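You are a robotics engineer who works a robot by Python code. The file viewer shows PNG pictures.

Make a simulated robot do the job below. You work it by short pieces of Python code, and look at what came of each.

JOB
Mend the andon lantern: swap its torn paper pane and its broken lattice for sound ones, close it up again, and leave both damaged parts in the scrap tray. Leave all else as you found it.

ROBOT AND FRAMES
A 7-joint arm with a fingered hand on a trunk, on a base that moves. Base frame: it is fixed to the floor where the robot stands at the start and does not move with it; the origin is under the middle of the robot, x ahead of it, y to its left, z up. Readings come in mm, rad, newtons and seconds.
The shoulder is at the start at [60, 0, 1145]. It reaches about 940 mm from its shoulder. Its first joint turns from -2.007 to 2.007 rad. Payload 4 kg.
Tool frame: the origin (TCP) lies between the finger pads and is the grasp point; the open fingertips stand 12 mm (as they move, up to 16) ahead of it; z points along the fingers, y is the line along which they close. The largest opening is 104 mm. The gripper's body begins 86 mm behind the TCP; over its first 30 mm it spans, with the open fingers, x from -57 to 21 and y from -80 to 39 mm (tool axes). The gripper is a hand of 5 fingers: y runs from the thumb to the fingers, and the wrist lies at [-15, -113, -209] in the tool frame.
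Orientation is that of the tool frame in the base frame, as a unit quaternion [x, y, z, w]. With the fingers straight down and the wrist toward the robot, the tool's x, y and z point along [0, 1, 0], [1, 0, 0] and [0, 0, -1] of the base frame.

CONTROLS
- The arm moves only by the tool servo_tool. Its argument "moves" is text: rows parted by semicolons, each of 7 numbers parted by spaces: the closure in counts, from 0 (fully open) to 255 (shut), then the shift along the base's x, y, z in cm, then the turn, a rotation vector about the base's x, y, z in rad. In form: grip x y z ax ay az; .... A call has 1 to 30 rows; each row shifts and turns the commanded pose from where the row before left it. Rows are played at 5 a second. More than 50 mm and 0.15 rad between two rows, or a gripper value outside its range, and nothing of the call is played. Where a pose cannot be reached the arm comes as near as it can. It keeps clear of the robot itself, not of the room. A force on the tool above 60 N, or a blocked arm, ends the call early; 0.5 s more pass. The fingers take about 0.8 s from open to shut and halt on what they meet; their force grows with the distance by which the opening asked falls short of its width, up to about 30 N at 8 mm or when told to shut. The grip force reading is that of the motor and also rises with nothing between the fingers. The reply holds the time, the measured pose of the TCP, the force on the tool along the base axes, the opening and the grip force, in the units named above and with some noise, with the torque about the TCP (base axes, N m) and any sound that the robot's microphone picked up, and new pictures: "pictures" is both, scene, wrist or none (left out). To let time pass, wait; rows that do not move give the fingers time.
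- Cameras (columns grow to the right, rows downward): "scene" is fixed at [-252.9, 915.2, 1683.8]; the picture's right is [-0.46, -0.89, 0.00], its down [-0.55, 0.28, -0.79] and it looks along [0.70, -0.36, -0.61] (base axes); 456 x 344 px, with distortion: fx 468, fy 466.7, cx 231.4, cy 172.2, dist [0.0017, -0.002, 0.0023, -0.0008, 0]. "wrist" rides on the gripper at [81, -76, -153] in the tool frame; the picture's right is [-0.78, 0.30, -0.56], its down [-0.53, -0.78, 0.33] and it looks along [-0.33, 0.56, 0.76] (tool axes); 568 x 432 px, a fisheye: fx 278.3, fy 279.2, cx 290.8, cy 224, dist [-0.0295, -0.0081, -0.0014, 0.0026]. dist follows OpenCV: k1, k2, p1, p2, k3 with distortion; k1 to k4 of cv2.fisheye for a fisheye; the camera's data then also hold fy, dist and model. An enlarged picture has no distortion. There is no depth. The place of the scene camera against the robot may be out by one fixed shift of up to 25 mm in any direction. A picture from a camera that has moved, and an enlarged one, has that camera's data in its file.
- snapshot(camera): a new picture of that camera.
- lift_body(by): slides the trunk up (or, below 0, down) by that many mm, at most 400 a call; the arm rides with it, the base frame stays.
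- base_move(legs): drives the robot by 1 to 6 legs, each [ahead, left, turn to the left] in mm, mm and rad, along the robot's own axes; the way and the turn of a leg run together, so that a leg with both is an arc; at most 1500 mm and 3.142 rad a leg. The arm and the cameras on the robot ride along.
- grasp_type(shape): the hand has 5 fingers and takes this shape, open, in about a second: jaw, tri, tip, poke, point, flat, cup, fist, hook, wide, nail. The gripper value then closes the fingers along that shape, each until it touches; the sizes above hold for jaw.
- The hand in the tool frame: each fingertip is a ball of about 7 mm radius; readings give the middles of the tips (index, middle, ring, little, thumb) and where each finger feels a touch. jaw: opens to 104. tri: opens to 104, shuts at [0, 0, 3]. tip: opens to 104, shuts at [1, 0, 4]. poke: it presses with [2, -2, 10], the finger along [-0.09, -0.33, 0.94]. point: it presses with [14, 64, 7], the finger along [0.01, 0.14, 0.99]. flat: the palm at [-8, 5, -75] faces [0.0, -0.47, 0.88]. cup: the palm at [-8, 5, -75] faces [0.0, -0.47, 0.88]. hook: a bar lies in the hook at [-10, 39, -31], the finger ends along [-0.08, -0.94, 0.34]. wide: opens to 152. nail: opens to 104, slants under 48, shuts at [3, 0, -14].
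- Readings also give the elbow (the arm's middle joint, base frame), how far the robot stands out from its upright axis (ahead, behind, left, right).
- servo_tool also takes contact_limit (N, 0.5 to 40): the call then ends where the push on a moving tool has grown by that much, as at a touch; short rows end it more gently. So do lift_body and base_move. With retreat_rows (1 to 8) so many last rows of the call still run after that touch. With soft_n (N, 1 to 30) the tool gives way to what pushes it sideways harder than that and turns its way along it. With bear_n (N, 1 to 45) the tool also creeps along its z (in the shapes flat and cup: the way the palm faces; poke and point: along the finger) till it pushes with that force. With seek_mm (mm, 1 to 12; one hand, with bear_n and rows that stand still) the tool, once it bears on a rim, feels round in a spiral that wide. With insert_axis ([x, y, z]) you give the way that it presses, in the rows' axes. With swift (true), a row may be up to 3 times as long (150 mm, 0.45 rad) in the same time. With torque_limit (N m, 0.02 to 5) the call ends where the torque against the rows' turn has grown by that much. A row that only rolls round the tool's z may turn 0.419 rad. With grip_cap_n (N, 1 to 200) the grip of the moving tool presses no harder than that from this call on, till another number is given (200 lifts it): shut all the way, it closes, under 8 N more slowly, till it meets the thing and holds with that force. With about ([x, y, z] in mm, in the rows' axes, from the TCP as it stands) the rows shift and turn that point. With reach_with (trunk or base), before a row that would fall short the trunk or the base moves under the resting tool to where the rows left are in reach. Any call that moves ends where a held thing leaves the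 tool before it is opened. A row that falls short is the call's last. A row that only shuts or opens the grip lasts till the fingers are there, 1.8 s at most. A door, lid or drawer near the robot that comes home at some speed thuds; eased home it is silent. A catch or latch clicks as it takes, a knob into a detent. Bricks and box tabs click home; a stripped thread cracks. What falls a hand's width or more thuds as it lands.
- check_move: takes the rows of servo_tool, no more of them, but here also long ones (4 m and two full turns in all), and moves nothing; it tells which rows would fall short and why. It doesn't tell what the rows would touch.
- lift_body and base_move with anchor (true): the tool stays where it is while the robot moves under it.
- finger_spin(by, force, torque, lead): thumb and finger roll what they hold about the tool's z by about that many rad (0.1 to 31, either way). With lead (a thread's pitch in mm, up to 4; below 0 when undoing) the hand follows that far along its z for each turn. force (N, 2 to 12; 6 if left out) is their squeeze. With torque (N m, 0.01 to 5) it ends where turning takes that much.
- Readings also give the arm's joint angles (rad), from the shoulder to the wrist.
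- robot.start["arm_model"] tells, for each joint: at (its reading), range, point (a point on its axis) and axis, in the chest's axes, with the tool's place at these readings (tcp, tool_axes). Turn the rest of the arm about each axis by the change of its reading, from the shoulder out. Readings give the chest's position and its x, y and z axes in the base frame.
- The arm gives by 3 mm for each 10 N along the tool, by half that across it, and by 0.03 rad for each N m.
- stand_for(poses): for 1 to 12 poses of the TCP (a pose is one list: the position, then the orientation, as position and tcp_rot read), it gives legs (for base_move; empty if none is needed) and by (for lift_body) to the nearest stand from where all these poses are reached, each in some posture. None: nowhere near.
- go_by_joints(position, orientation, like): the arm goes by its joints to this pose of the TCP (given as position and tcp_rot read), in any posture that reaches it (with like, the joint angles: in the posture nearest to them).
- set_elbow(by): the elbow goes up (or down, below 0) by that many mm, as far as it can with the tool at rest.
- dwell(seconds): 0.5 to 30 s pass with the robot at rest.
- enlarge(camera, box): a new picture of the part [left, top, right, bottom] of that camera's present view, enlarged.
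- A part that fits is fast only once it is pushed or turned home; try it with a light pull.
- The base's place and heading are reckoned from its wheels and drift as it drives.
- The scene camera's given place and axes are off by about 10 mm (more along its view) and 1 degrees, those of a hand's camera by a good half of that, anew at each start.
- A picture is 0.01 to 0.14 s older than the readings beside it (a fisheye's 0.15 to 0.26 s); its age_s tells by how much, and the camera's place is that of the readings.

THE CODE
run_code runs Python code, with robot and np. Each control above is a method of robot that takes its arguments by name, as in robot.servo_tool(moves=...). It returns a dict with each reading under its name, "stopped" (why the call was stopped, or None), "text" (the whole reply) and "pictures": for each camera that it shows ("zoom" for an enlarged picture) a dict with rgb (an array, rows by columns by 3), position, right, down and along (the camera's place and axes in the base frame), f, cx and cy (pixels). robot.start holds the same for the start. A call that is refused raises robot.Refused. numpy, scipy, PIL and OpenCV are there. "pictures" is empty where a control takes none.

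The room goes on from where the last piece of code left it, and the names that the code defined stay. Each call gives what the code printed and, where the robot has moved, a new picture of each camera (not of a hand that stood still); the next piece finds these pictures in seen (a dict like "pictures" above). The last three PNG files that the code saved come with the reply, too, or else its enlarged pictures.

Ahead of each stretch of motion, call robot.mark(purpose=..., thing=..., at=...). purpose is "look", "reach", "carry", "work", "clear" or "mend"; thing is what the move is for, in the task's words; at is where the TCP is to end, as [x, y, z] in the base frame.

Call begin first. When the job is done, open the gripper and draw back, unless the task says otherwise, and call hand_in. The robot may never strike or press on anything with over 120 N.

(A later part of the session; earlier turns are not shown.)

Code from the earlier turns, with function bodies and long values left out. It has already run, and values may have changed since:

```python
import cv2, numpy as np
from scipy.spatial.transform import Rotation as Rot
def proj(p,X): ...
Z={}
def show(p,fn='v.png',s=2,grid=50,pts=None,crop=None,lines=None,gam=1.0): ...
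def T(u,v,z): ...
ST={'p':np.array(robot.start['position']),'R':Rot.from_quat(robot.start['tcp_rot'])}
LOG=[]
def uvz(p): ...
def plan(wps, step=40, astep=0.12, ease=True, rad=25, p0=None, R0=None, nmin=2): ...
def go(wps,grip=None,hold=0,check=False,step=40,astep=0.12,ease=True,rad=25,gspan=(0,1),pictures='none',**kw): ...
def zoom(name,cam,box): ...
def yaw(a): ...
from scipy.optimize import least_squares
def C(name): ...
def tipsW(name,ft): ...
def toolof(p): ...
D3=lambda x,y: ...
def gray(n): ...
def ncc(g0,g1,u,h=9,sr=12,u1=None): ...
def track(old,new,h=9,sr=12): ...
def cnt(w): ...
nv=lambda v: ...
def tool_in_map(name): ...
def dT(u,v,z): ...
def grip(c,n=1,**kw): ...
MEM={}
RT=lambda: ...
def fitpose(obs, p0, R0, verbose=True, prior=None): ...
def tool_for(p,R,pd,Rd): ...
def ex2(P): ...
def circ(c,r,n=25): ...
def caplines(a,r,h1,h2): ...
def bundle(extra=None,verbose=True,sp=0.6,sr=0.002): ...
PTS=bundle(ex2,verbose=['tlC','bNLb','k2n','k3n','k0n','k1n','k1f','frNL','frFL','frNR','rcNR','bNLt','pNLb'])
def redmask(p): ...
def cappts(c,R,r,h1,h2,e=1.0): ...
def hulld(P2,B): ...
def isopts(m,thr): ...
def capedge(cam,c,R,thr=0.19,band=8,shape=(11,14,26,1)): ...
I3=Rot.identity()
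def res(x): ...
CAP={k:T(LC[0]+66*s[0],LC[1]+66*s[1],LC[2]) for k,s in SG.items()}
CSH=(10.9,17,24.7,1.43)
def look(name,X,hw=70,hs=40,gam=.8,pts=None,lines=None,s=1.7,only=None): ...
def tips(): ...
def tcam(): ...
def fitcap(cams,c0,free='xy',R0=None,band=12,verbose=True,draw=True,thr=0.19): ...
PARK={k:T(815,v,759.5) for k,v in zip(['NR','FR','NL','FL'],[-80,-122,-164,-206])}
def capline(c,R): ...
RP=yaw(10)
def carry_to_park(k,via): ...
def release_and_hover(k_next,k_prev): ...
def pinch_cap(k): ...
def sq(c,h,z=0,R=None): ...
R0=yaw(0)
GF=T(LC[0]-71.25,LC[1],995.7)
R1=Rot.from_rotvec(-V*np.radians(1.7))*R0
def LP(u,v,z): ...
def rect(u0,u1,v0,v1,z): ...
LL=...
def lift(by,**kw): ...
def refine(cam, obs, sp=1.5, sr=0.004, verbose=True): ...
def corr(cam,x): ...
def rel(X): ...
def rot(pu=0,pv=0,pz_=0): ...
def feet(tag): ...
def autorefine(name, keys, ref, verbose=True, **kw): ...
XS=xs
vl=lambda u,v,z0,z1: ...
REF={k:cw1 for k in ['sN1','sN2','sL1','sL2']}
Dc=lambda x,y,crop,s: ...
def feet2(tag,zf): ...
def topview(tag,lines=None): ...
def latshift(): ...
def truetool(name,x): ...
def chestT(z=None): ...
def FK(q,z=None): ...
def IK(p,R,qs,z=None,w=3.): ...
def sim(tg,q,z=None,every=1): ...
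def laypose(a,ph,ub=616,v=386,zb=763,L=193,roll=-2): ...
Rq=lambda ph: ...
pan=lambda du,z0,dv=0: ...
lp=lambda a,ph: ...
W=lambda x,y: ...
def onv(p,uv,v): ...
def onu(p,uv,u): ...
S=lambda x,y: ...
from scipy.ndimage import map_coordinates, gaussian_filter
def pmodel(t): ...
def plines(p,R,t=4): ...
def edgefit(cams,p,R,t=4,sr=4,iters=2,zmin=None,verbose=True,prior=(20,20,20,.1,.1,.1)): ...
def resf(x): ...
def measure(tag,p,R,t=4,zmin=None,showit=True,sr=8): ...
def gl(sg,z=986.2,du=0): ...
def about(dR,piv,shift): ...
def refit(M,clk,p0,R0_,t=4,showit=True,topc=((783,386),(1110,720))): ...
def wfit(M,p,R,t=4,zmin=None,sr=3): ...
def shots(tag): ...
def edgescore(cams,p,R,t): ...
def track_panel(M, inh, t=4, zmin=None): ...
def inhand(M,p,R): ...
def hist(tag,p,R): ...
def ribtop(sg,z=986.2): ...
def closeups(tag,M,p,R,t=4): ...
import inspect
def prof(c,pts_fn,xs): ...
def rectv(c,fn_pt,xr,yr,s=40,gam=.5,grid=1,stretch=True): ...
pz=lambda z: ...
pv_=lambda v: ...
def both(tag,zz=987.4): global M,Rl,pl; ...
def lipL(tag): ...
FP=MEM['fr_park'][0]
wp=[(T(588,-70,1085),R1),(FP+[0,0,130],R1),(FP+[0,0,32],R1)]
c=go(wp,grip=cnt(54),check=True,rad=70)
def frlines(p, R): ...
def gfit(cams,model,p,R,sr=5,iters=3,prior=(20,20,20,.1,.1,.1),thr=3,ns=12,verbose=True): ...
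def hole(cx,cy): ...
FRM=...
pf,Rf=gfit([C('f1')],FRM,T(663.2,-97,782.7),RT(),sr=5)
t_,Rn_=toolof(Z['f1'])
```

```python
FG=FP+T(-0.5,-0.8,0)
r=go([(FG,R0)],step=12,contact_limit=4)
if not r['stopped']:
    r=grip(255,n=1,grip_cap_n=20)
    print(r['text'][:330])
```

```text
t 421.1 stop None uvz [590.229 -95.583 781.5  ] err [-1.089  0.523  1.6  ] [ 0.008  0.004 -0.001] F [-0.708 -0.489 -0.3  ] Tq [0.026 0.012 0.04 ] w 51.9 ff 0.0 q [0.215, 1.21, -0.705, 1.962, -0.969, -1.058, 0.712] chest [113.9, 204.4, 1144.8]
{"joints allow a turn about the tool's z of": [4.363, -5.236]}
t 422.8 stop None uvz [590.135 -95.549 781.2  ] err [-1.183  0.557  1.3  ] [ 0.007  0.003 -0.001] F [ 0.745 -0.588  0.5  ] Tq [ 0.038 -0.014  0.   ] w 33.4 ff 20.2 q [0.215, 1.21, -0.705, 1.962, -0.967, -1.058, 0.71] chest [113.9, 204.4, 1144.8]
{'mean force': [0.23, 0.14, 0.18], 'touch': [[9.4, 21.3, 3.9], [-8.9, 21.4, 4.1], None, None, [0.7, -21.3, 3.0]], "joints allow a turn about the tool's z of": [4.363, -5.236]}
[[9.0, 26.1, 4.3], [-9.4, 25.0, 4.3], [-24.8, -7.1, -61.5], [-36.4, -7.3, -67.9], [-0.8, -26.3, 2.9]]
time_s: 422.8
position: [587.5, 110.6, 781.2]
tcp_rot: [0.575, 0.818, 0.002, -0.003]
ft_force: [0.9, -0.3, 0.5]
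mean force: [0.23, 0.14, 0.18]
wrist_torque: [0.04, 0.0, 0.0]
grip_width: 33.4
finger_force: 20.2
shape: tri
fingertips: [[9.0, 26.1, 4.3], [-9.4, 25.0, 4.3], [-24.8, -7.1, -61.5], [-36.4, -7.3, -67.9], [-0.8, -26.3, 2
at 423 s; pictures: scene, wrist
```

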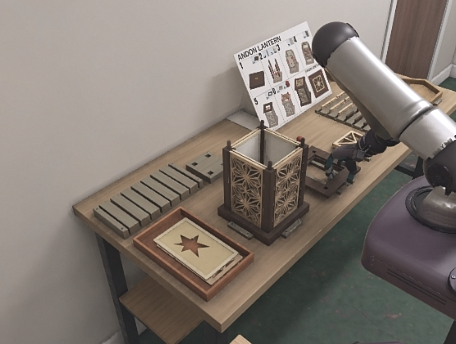

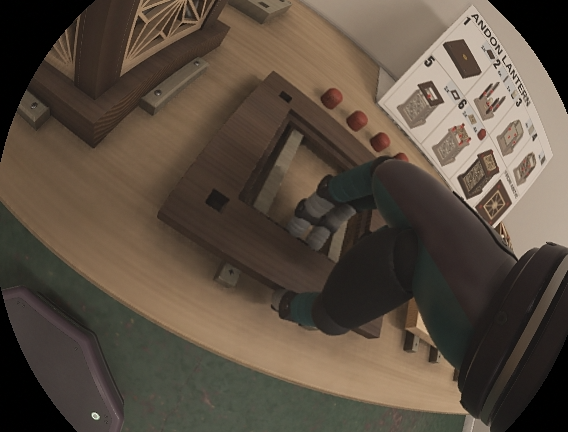

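```python
print(LOG[46]['touch'],LOG[48]['touch'],LOG[50]['touch'])
zoom('f2','wrist',[135,60,395,320])
pf2,Rf2=gfit([C('f2')],FRM,pf,Rf,sr=6)
t_,Rn_=toolof(Z['f2']);print('tool by camera',uvz(t_),'frame-tool',uvz(pf2)-uvz(t_))
show(C('f2'),'a.png',s=1.8,gam=.55,grid=0,lines=frlines(pf2,Rf2))
print([k for k in Z.keys()][:80])
```

```text
[[8.4, 20.4, 4.4], [-9.5, 19.9, 4.1], None, None, [0.0, -21.9, 3.0]] [[9.6, 20.0, 3.8], [-9.2, 20.5, 4.0], None, None, [-0.3, -21.5, 3.0]] [[7.9, 20.3, 3.6], [-8.8, 19.7, 4.2], None, None, [-0.2, -22.0, 2.9]]
gfit [660.83 -95.94 783.1 ] rel [ -18.27 -249.24  783.1 ] rot [ 0.19  0.51 -0.15] n 89 med 0.25
tool by camera [591.026 -95.883 779.794] frame-tool [69.807 -0.062  3.307]
['s_top', 'w_top', 's_bot', 's_rack', 'w_rack', 'w_bot', 's_right', 's_low', 'w_rob', 'w1', 'w1_rack', 'w1_bot', 'w1_top', 'W0', 'S0', 's_rails', 'w1_rails', 'w2', 'w2_top', 'w2_rack', 's2_hand', 'w2_th', 'w2_ix', 'w2b_top', 'w2b_rack', 's2b_hand', 'w2b_th', 'w2b_ix', 'w3_top', 'w3_rack', 's3_hand', 'w3_tl', 'w4_tl', 's4', 'w4_all', 'w5_tl', 's5', 'w6_tl', 'w7_tl', 's7', 'w8_tl', 's8', 'w9_tl', 'w9', 'tmpw', 'c1w', 'c1s', 'c2w', 'c2s', 'c3w', 'c3s', 'c4w', 'c4s', 'hFRw', 'uFRw', 'uFRs', 'pFRw', 'hNLw', 'uNLw', 'uNLs', 'pNLw', 'hFLw', 'uFLw', 'uFLs', 'pFLw', 's_fr', 's_fr2', 'f1w', 'f1s', 'f2w', 'f2s', 'f3w', 'f3s', 'f4w', 'f4s', 'f5w', 's_open', 's_open2', 'p1w', 'p1s']
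at 423 s; pictures: a.png
```

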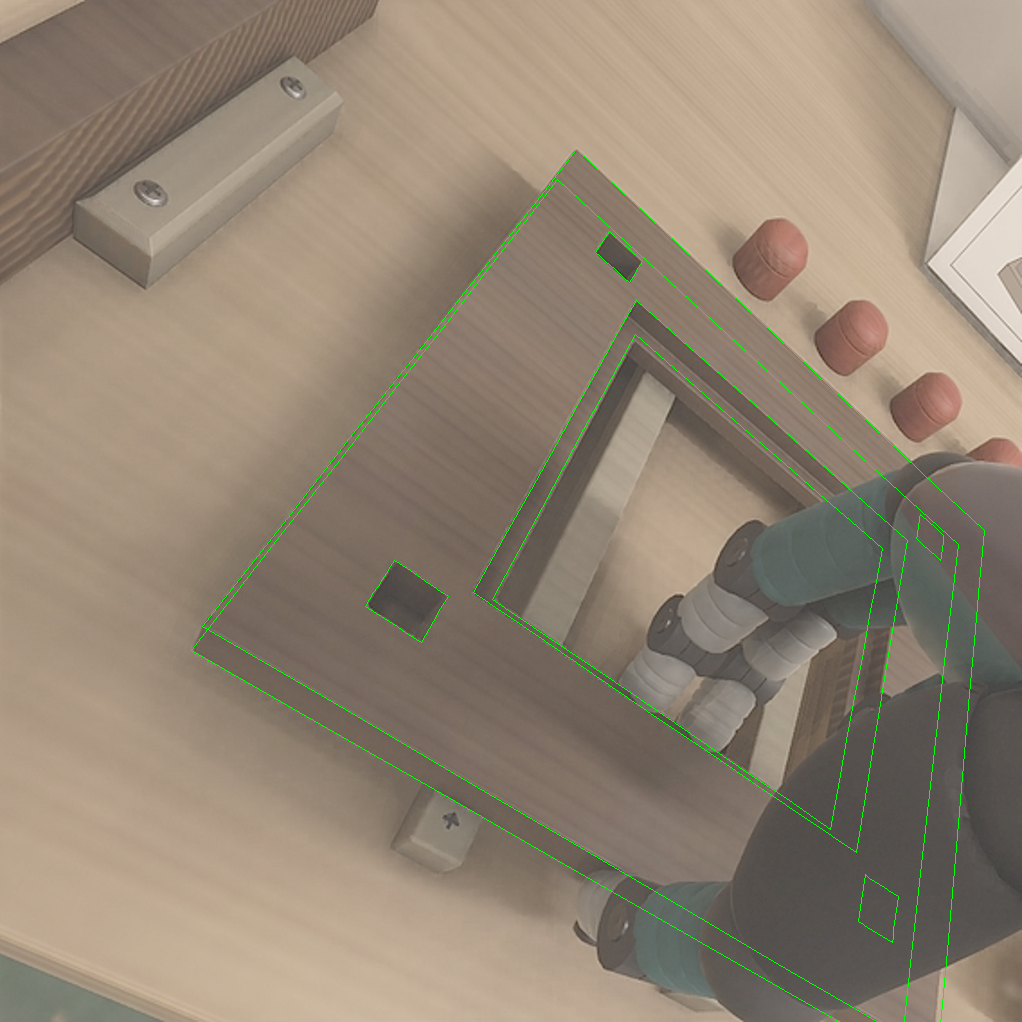

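```python
for nm in ['f1w','f2w','f3w','f4w','f5w']:
    c_=C(nm);t0,Rn0=toolof(Z[nm]);print(nm,'tool',uvz(t0).round(1),np.degrees(RT().inv().apply((Rot.from_matrix(Rn0)*R0.inv()).as_rotvec())).round(2))
    if nm in('f1w','f2w'): pg=LP(0,0,998.7)
    else: pg=t0+T(70.5,-0.5,3)
    p_,Rq=gfit([c_],FRM,pg,RT(),sr=6,iters=4);print('   frame-tool',(uvz(p_)-uvz(t0)).round(2))
    if nm=='f2w': show(c_,'a.png',s=1.6,gam=.55,grid=0,lines=frlines(p_,Rq))
    if nm=='f3w': show(c_,'b.png',s=1.6,gam=.55,grid=0,lines=frlines(p_,Rq))
```

```text
f1w tool [ 608.   151.6 1021.3] [-0.47  0.03 -0.23]
gfit [677.26 153.52 999.79] rel [ -1.84   0.22 999.79] rot [ 0.38  0.66 -0.12] n 86 med 0.23
   frame-tool [ 69.29   1.9  -21.55]
f2w tool [607.6 155.  993.8] [-0.52  0.   -0.18]
gfit [686.81 153.96 988.06] rel [  7.71   0.66 988.06] rot [ 0.58 -2.22  0.45] n 76 med 0.22
   frame-tool [79.22 -1.08 -5.77]
f3w tool [ 608.6  153.4 1003.9] [-0.65  0.25 -0.2 ]
gfit [ 677.08  153.86 1010.19] rel [  -2.02    0.56 1010.19] rot [-1.64  0.8  -0.06] n 77 med 0.41
   frame-tool [68.52  0.41  6.29]
f4w tool [ 606.9  153.1 1038. ] [-0.58 -1.7  -0.27]
gfit [ 675.62  153.37 1042.52] rel [  -3.48    0.07 1042.52] rot [-0.13  0.35 -0.15] n 82 med 0.21
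   frame-tool [68.74  0.27  4.49]
f5w tool [591.9 -96.6 779.7] [-0.52 -1.54 -0.01]
gfit [660.65 -96.41 784.62] rel [ -18.45 -249.71  784.62] rot [0.   0.62 0.07] n 93 med 0.23
   frame-tool [68.71  0.21  4.9 ]
at 423 s; pictures: a.png, b.png
```

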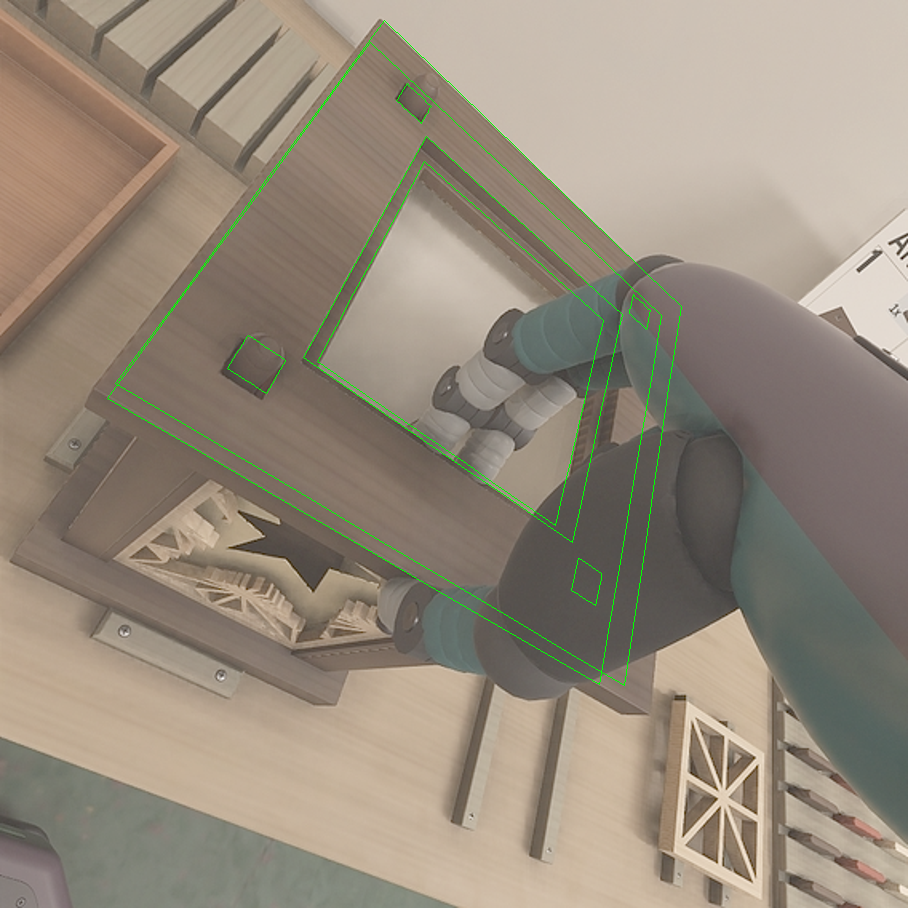

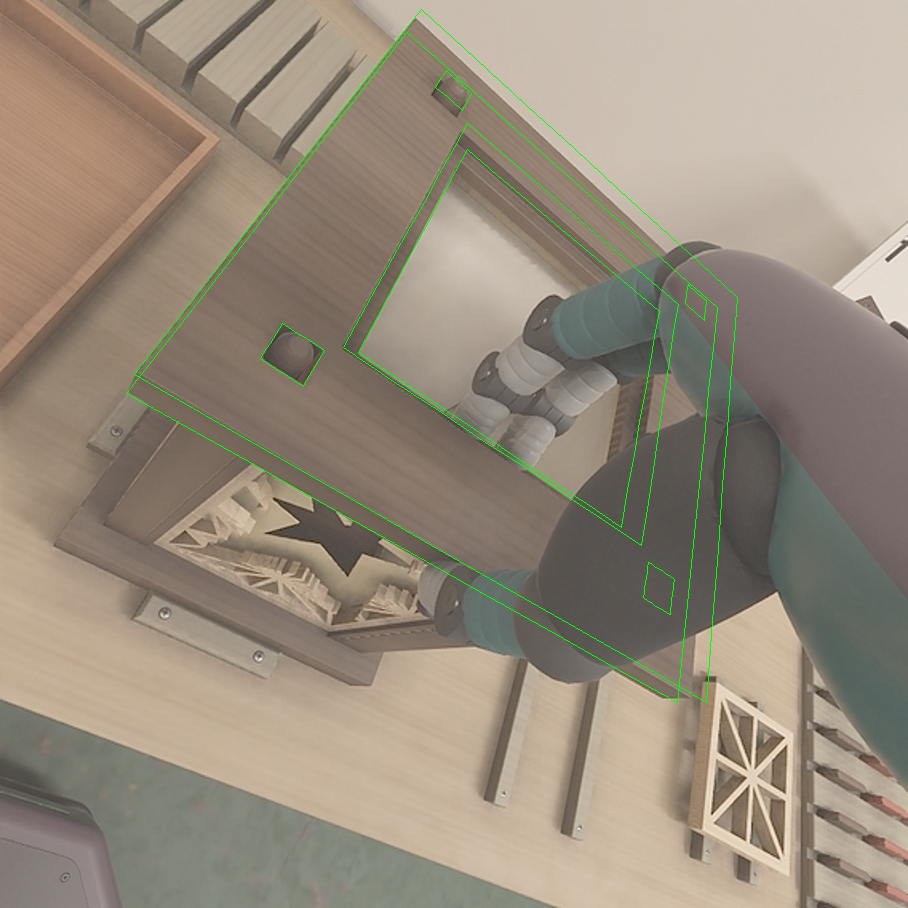

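```python
HOV=T(608.8,153.3,1026)
robot.mark(purpose='carry',thing='top frame',at=[float(x) for x in GF])
r=go([(dT(0,0,22),R1)],step=10,hold=1)
zoom('f3','wrist',[135,60,395,320]);t_,Rn_=toolof(Z['f3'])
pf3,Rf3=gfit([C('f3')],FRM,t_+T(69.8,0,3.3),RT(),sr=6,iters=4);d_=uvz(pf3)-uvz(t_);print('frame-tool',d_)
ang=np.degrees((RT().inv()*Rf3).as_rotvec())
if r['grip_width']>32 and abs(ang[1])<2.5 and d_[2]>0.5:
    wp=[(T(595,-85,1050),R1),(HOV+[0,0,24],R1),(HOV,R1)]
    c=go(wp,check=True,rad=40,step=32)
    if 'every row is in reach' in c['text']:
        r=go(wp,rad=40,step=32,hold=4)
        print(uvz(np.array(r['elbow'])))
```

```text
t 424.1 stop None uvz [590.054 -97.54  801.9  ] err [-1.264 -1.434  0.   ] [ 0.002  0.007 -0.001] F [ 0.716  0.805 -1.7  ] Tq [-0.012  0.143 -0.03 ] w 33.4 ff 20.0 q [0.202, 1.166, -0.733, 1.997, -0.983, -1.08, 0.712] chest [114.9, 203.7, 1145.3]
{'touch': [[9.0, 21.8, 3.7], [-8.8, 21.5, 2.9], None, None, [-0.4, -19.8, 2.7]], "joints allow a turn about the tool's z of": [4.363, -5.236]}
gfit [659.42 -97.6  802.73] rel [ -19.68 -250.9   802.73] rot [-0.69  0.88 -0.16] n 82 med 0.25
frame-tool [70.238  0.051  2.488]
18 rows: every row is in reach
t 429.2 stop None uvz [ 610.177  152.174 1026.5  ] err [ 1.377 -1.126  0.5  ] [ 0.001 -0.002 -0.001] F [ 0.162  0.154 -2.3  ] Tq [0.003 0.126 0.02 ] w 33.3 ff 19.7 q [-1.267, 0.335, -1.463, 2.356, -1.635, -0.374, 1.716] chest [114.2, 205.3, 1144.1]
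{'mean force': [0.04, 0.32, -1.78], 'touch': [[8.8, 21.0, 4.6], [-9.7, 21.0, 3.9], None, None, [-1.3, -20.8, 3.5]], "joints allow a turn about the tool's z of": [0.698, -5.934]}
[ 269.395  263.985 1476.8  ]
at 429 s; pictures: scene, wrist, 888_zoom.png
```

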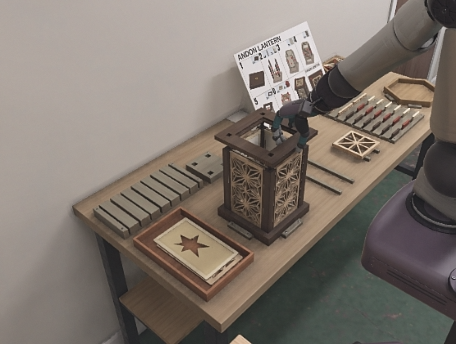

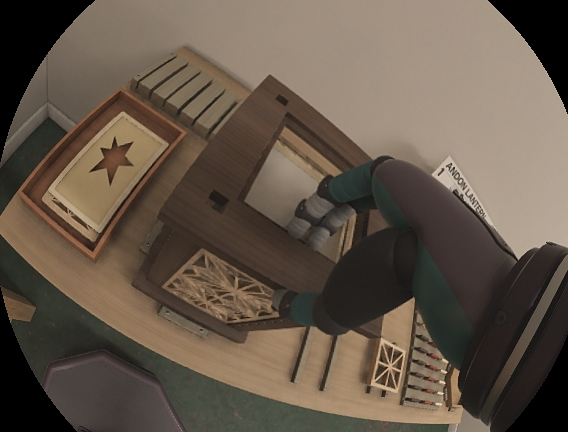

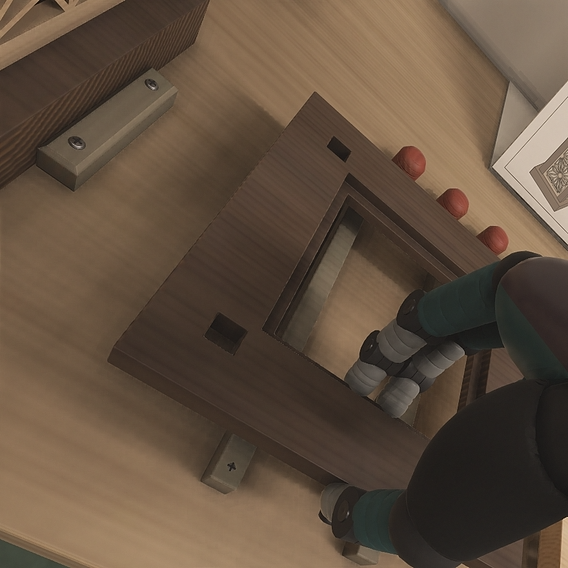

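```python
FRS=[((-85,91.5,-11),(85,91.5,-11)),((91.5,85,0),(91.5,-30,0)),((-91.5,85,-11),(-91.5,30,-11)),((-91.5,-60,-11),(-91.5,-88,-11)),((-50,56,0),(50,56,0)),((56,50,0),(56,-20,0)),((-85,91.5,0),(85,91.5,0))]+hole(-66,66)+hole(66,66)
def frshot(tag,guess):
    zoom(tag+'d','wrist',[125,195,255,350]);cw,xw=autorefine(tag+'d',['sN1','sN2','sL1','sL2'],REF,verbose=True)
    zoom(tag+'w','wrist',[135,60,395,345]);cW=corr(C(tag+'w'),xw)
    zoom(tag+'s','scene',[208,100,325,188]);cS=corr(C(tag+'s'),XS)
    print('wrist:');p1,R1_=gfit([cW],FRM,guess,RT(),sr=6,iters=4)
    print('scene:');p2,R2_=gfit([cS],FRS,p1,R1_,sr=5,iters=4,prior=(5,5,5,.03,.03,.03))
    print('joint:');p3,R3_=gfit([cW,cS],(FRM,FRS),p1,R1_,sr=4,iters=4)
    pegs=[circ(a*66,b*66,5,1008) for a in(-1,1) for b in(-1,1)]
    show(cW,'a.png',s=1.8,gam=.5,grid=0,lines=frlines(p3,R3_)+LL)
    show(cS,'b.png',s=2.4,gam=.55,grid=0,lines=frlines(p3,R3_)+LL)
    show(cS,'c.png',s=2.4,gam=.55,grid=0)
    return (p1,R1_),(p2,R2_),(p3,R3_),xw
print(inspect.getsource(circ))
t_,Rn_=toolof(Z['f3'])
F=frshot('f4',ST['cp']+T(70.2,0,2.5))
```

```text
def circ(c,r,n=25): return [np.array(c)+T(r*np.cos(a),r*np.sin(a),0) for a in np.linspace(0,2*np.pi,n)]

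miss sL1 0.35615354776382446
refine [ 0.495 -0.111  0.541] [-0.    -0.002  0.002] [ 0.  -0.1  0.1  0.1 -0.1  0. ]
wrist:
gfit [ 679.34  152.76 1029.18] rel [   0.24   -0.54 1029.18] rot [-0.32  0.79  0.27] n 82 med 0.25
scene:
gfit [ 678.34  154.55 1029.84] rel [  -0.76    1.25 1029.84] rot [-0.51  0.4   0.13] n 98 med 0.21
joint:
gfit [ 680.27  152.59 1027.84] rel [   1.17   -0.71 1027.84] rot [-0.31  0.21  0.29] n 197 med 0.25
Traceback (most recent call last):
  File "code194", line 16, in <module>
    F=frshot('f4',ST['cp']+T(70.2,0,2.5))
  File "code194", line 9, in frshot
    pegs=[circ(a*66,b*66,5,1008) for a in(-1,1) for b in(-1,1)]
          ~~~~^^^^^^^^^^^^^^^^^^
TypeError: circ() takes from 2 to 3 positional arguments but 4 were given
at 429 s; pictures: 892_zoom.png, 893_zoom.png, 894_zoom.png
```

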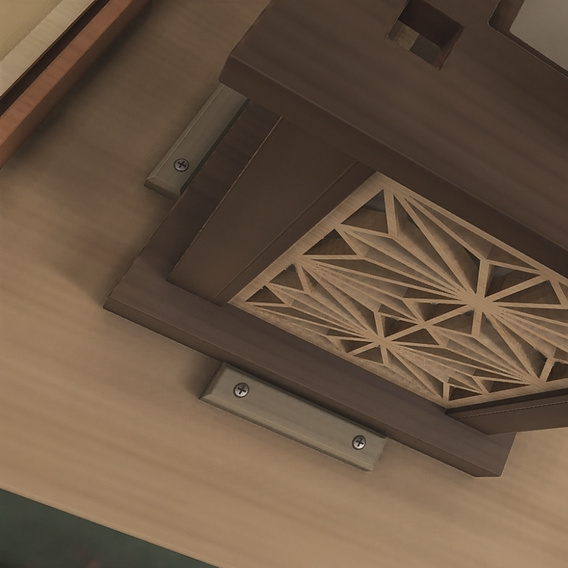

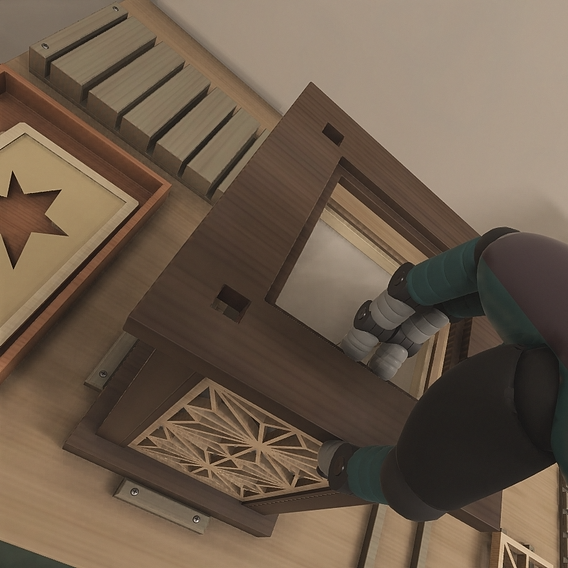

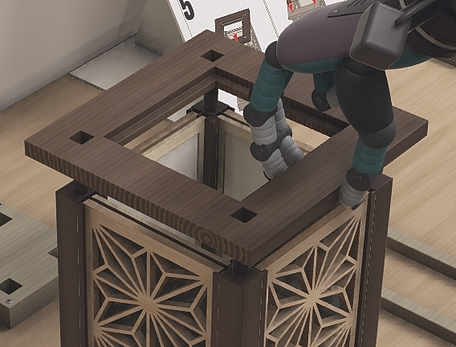

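```python
def frshot(tag,guess,verbose=False):
    zoom(tag+'d','wrist',[125,195,255,350]);cw,xw=autorefine(tag+'d',['sN1','sN2','sL1','sL2'],REF,verbose=verbose)
    zoom(tag+'w','wrist',[135,60,395,345]);cW=corr(C(tag+'w'),xw)
    zoom(tag+'s','scene',[208,100,325,188]);cS=corr(C(tag+'s'),XS)
    p1,R1_=gfit([cW],FRM,guess,RT(),sr=6,iters=4)
    p3,R3_=gfit([cW,cS],(FRM,FRS),p1,R1_,sr=4,iters=4)
    show(cW,'a.png',s=1.8,gam=.5,grid=0,lines=frlines(p3,R3_))
    show(cS,'b.png',s=2.2,gam=.55,grid=0)
    return (p1,R1_),(p3,R3_),xw
cw_,xw_=autorefine('f1w',['sN1','sN2','sL1','sL2'],REF)
p_,Rq=gfit([cw_],FRM,LP(-1.8,0,999.8),RT(),sr=5,iters=4)
cS0=corr(C('f1s'),XS)
p_2,Rq2=gfit([cw_,cS0],(FRM,FRS),p_,Rq,sr=4,iters=4)
show(cS0,'a.png',s=2.2,gam=.55,grid=0,lines=frlines(p_2,Rq2))
show(cw_,'b.png',s=1.8,gam=.5,grid=0,lines=frlines(p_2,Rq2))
```

```text
miss sL1 0.5929273366928101
refine [-0.038 -0.206  0.271] [-0.001 -0.     0.002] [ 0.2  0.1  0.1 -0.1 -0.3  0. ]
gfit [ 677.36  153.49 1000.14] rel [  -1.74    0.19 1000.14] rot [0.33 0.68 0.  ] n 86 med 0.23
gfit [679.11 153.29 997.61] rel [  0.01  -0.01 997.61] rot [ 0.22 -0.19  0.05] n 173 med 0.26
at 429 s; pictures: a.png, b.png
```

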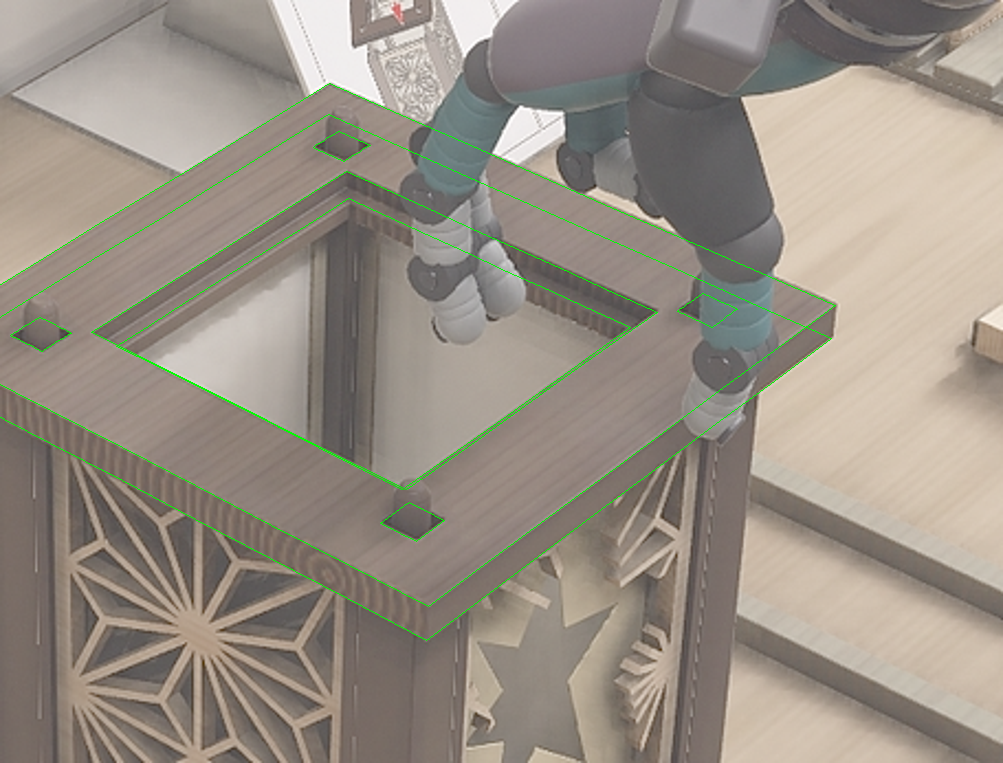

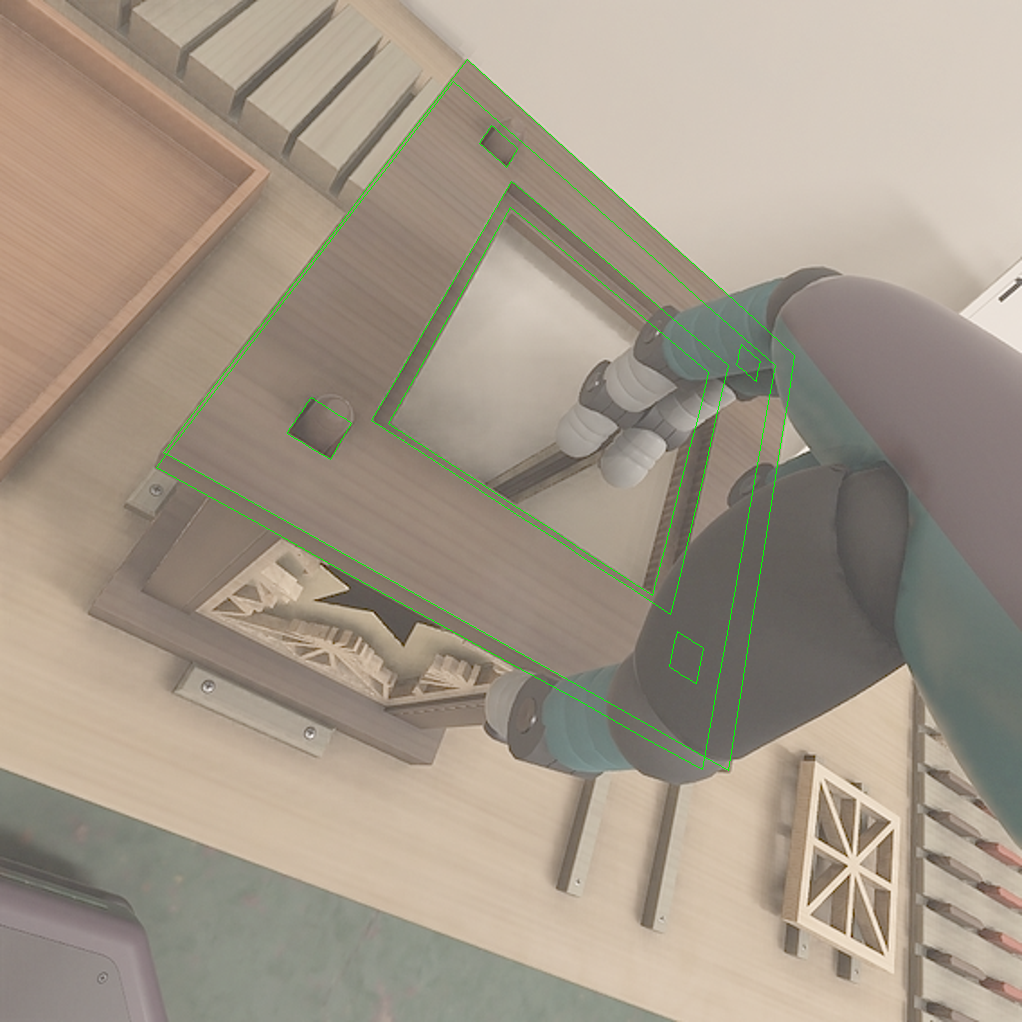

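```python
pcur=LP(1.5,-0.72,1027.6)
dR=rot(0.58,-0.25,-0.3)
pA,RA=tool_for(pcur,RT(),LP(0,0,1024),dR*RT())
pB=pA+[0,0,-27.5]
print(uvz(pA),uvz(pB))
assert np.linalg.norm(pA-ST['cp'])<8
r=go([(pA,RA),(pB,RA)],step=4,rad=1.5,contact_limit=3.5)
r2=robot.dwell(seconds=0.6);print(r2.get('mean force'),r2['position'],r2['wrist_torque'])
F=frshot('f5',ST['p']+T(70,0,2.5))
```

```text
[ 607.312  154.414 1022.096] [607.312 154.414 994.596]
t 431.9 stop stopped in row 10: the force on the tool changed by as much as was asked; the commanded pose now lies on the row's line, as far along as the tool got uvz [606.778 155.421 996.5  ] err [0. 0. 0.] [0. 0. 0.] F [ 0.026 -0.222  0.8  ] Tq [-0.007  0.098  0.   ] w 33.3 ff 19.9 q [-1.11, 0.447, -1.307, 2.393, -1.295, -0.452, 1.443] chest [114.2, 205.4, 1144.1]
{'touch': [[8.8, 20.8, 3.7], [-8.9, 20.6, 4.1], None, None, [-1.0, -21.9, 3.3]], "joints allow a turn about the tool's z of": [3.84, -5.934], 'stopped in row 10': "the force on the tool changed by as much as was asked; the commanded pose now lies on the row's line, as far along as the tool got"}
[0.54, 0.0, -0.23] [517.9, 352.3, 996.5] [-0.02, 0.09, 0.02]
miss sL1 0.4340795874595642
gfit [ 676.42  153.79 1000.3 ] rel [  -2.68    0.49 1000.3 ] rot [ 0.21  0.22 -0.16] n 82 med 0.22
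gfit [677.48 153.79 998.86] rel [ -1.62   0.49 998.86] rot [ 0.11 -0.38 -0.2 ] n 188 med 0.25
at 433 s; pictures: scene, wrist, a.png, b.png
```

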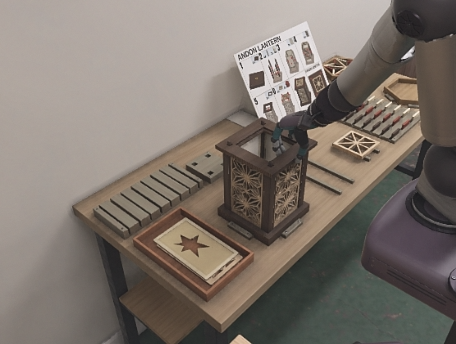

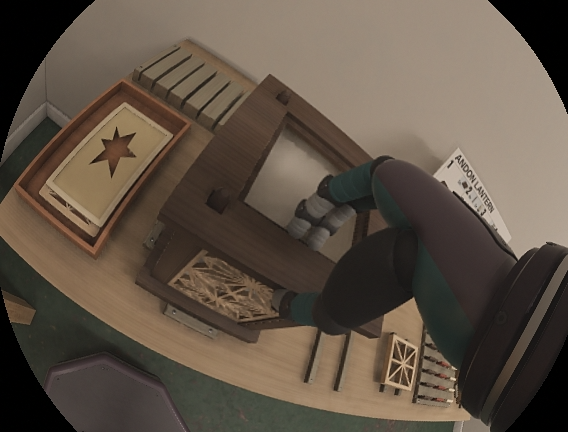

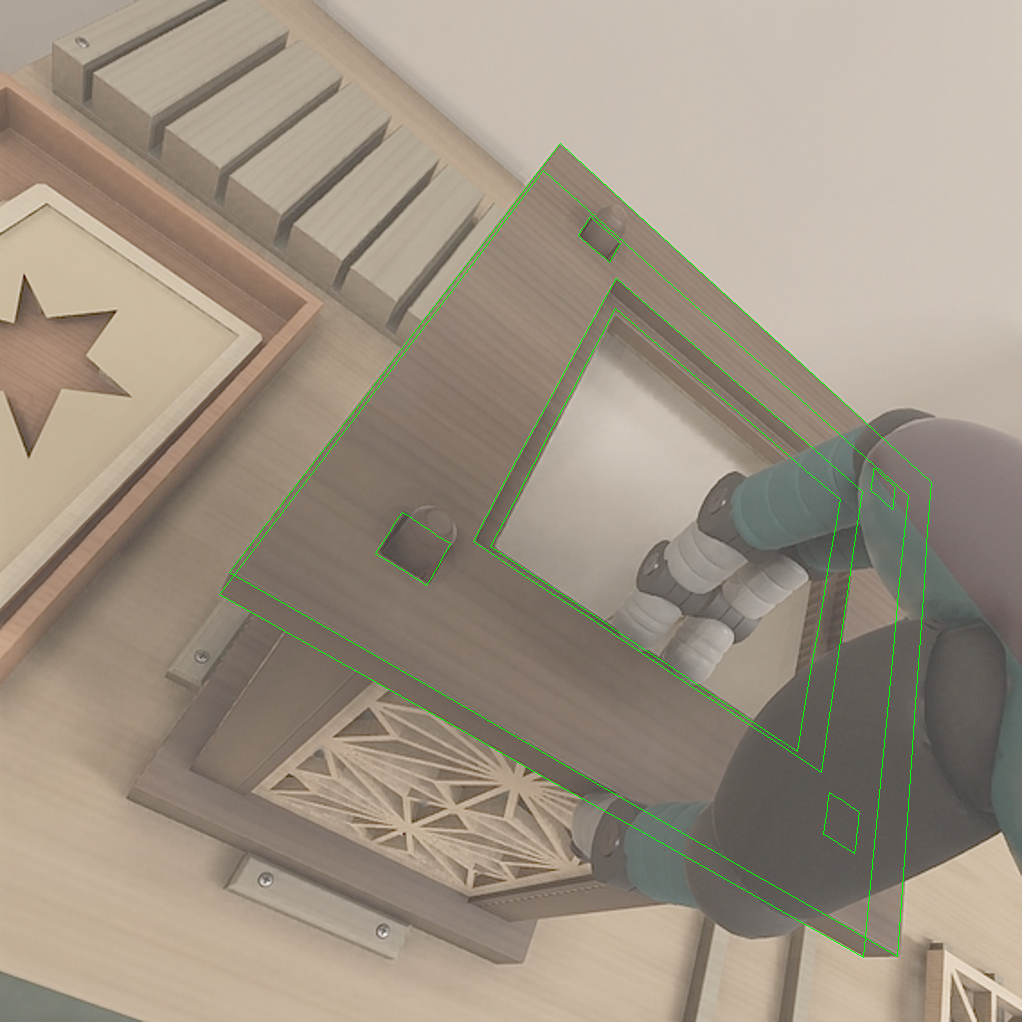

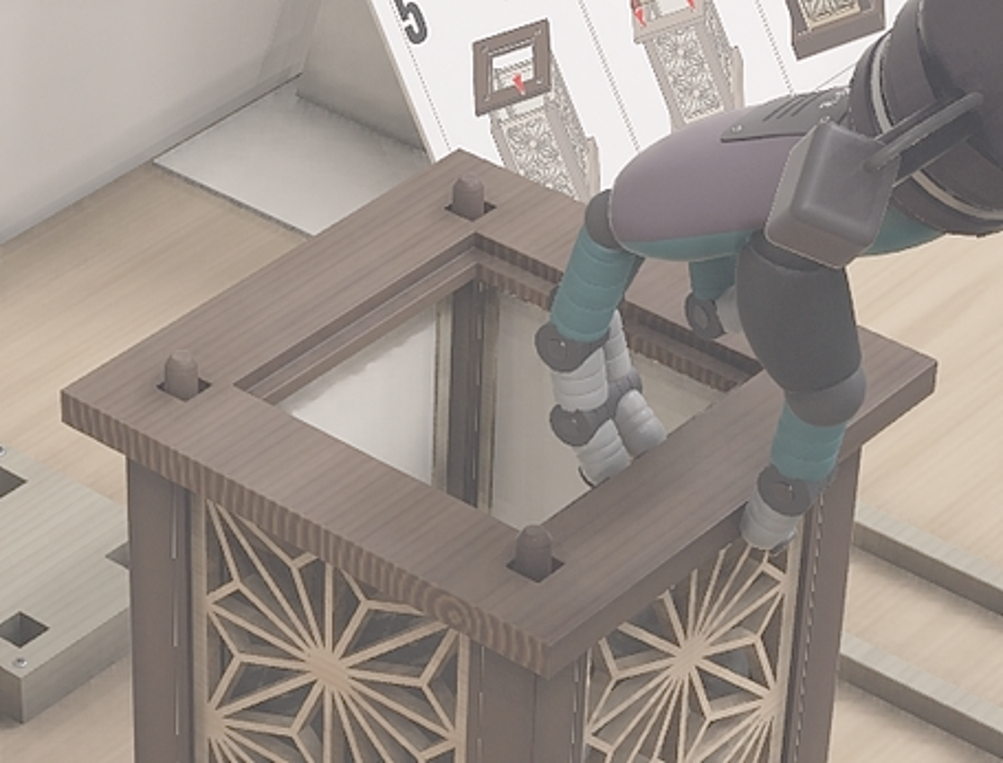

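```python
robot.mark(purpose='clear',thing='top frame',at=[float(x) for x in dT(0,0,50)])
r=grip(cnt(54),n=1)
print({k:uvz(v).round(1) if np.ndim(v)==1 else v for k,v in CAP.items()});print(PARK)
for k in ['NR','FR','NL','FL']: print(k,[uvz(x).round(1) if isinstance(x,np.ndarray) else (uvz(x[0]).round(1) if isinstance(x,tuple) else '') for x in MEM[k+'_park']])
```

```text
t 433.9 stop None uvz [606.684 155.455 996.8  ] err [-0.094  0.034  0.3  ] [ 0.     0.    -0.003] F [ 0.282 -0.102  0.2  ] Tq [0.02  0.025 0.01 ] w 55.2 ff 0.0 q [-1.112, 0.449, -1.309, 2.395, -1.288, -0.454, 1.438] chest [114.1, 205.4, 1144.1]
{'mean force': [0.23, 0.07, 0.06], "joints allow a turn about the tool's z of": [3.84, -5.934]}
[[9.1, 33.3, 3.9], [-9.2, 34.4, 4.5], [-25.1, -6.8, -55.6], [-35.9, -8.3, -61.8], [-0.1, -34.4, 2.6]]
{'NL': array([613.1, 219.3, 998.7]), 'FL': array([745.1, 219.3, 998.7]), 'NR': array([613.1,  87.3, 998.7]), 'FR': array([745.1,  87.3, 998.7])}
{'NR': array([793.712, 201.61 , 759.5  ]), 'FR': array([807.979, 162.108, 759.5  ]), 'NL': array([822.246, 122.605, 759.5  ]), 'FL': array([836.514,  83.103, 759.5  ])}
NR [array([814.5, -79.6, 773.1]), '', array([814.5, -79.6, 773.1]), array([813.8, -81.3, 771.5])]
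FR [array([ 814.8, -120.3,  772.3]), '', array([ 814.8, -120.3,  772.3]), array([ 814.9, -121.5,  773. ])]
NL [array([ 814.1, -164.6,  773. ]), '', array([ 814.1, -164.6,  773. ]), array([ 814.1, -167.6,  772.5])]
FL [array([ 815.4, -206.8,  771.8]), '', array([ 815.4, -206.8,  771.8]), array([ 815.2, -207.4,  772.7])]
at 434 s; pictures: scene, wrist
```

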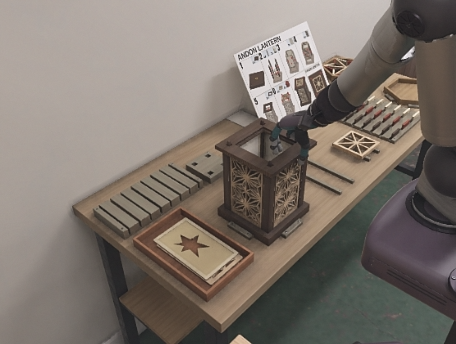

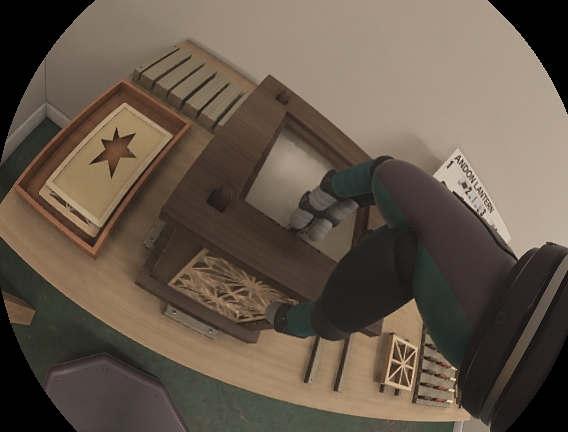

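```python
qn=np.array(ST['r']['joint angles'])
k='FL'
W=[(dT(0,0,62),R1),(T(690,-20,1060),yaw(5)),(PARK[k]+T(-25,10,190),RP),(PARK[k]+[0,0,75],RP),(PARK[k]+[0,0,42],RP)]
tg=plan(W,rad=50);q=sim(tg,qn,1145,every=2)
show(C('f1'),'a.png',s=1,grid=0)
for nm in ['f1']:
    pass
zoom('card','scene',[236,20,336,125]);show(C('card'),'a.png',s=2.2,grid=0)
print([k_ for k_ in Z.keys() if 'card' in k_ or 'man' in k_])
print(CSH)
```

```text
[ 607.  155. 1010.] e 0.0 dq 0.13 [-1.18  0.38 -1.36  2.38 -1.42 -0.39  1.54] wr [ 486.  140. 1215.] el [ 286.  273. 1470.]
[ 615.  137. 1058.] e 0.0 dq 0.12 [-1.35  0.45 -1.68  2.3  -1.79 -0.57  1.86] wr [ 497.  121. 1264.] el [ 269.  300. 1461.]
[ 649.   66. 1059.] e 0.0 dq 0.25 [-0.84  0.48 -1.41  2.14 -1.76 -0.74  1.68] wr [ 533.   46. 1267.] el [ 345.  274. 1455.]
[ 683.   -4. 1057.] e 0.0 dq 0.18 [-0.46  0.63 -1.24  1.93 -1.72 -0.94  1.58] wr [ 571.  -28. 1266.] el [ 421.  243. 1429.]
[ 717.  -68. 1030.] e 0.0 dq 0.13 [-0.17  0.8  -1.1   1.73 -1.63 -1.05  1.51] wr [ 606.  -95. 1239.] el [ 484.  196. 1390.]
[ 752. -128.  992.] e 0.0 dq 0.12 [ 0.05  0.97 -1.    1.5  -1.56 -1.11  1.48] wr [ 641. -159. 1201.] el [ 526.  140. 1342.]
[ 784. -183.  950.] e 0.0 dq 0.13 [ 0.22  1.15 -0.94  1.22 -1.52 -1.14  1.51] wr [ 675. -217. 1159.] el [ 549.   83. 1288.]
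[ 805. -202.  881.] e 0.0 dq 0.08 [ 0.3   1.31 -0.88  1.06 -1.46 -1.08  1.5 ] wr [ 696. -236. 1091.] el [ 560.   52. 1235.]
[ 815. -206.  815.] e 0.0 dq 0.05 [ 0.35  1.45 -0.84  0.95 -1.41 -1.01  1.49] wr [ 706. -241. 1025.] el [ 564.   34. 1188.]
[ 815. -206.  802.] e 0.0 dq 0.03 [ 0.36  1.47 -0.83  0.93 -1.4  -1.    1.48] wr [ 706. -241. 1011.] el [ 564.   31. 1179.]
['card']
(10.9, 17, 24.7, 1.43)
at 434 s; pictures: a.png
```

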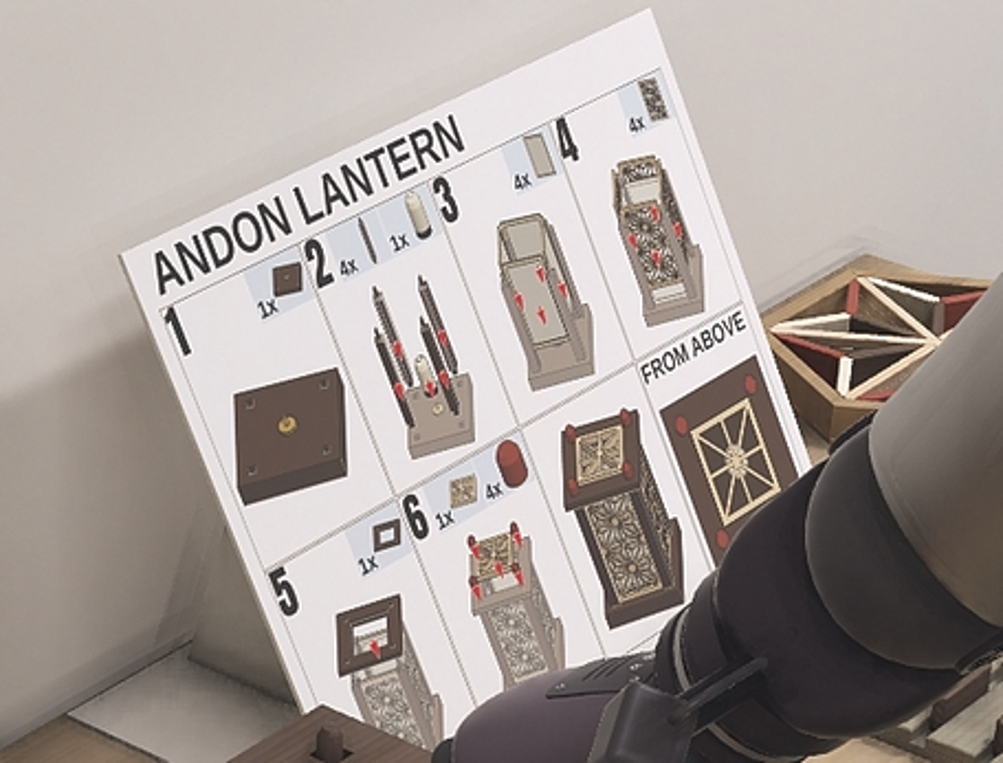

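```python
c=go(W,grip=cnt(37),check=True,rad=50)
if 'every row is in reach' in c['text']:
    robot.mark(purpose='reach',thing='cap',at=[float(x) for x in PARK[k]+[0,0,14.6]])
    r=go(W,grip=cnt(37),rad=50,hold=3,gspan=(0.25,0.7));print(uvz(np.array(r['elbow'])))
    look('g'+k,PARK[k]+[0,0,12],only='w',hw=45)
    cc,_=fitcap([C('g'+k+'w')],PARK[k],band=25)
    t,Rn=tcam();print('tool',uvz(t),'cmd',uvz(ST['cp']))
    show(C('g'+k+'w'),'a.png',s=1.6,grid=0,pts=cappts(cc,I3,*CSH)[::3])
```

```text
18 rows: every row is in reach
t 438.9 stop None uvz [ 813.863 -207.931  802.2  ] err [-1.137 -1.931  0.7  ] [-0.001  0.005  0.002] F [-0.222 -0.026  0.3  ] Tq [-0.001 -0.032  0.   ] w 38.0 ff 0.0 q [0.387, 1.447, -0.761, 0.922, -1.473, -0.974, 1.48] chest [116.0, 203.9, 1143.8]
{'mean force': [0.11, 0.01, 0.2], "joints allow a turn about the tool's z of": [1.047, -0.524]}
[ 558.573   23.13  1186.   ]
cap [ 811.58  -205.762  759.5  ] tilt [0. 0.] n 291 med 0.8438312496828644
tool [ 812.19  -209.253  800.602] cmd [ 815.  -206.   801.5]
at 439 s; pictures: scene, wrist, a.png
```

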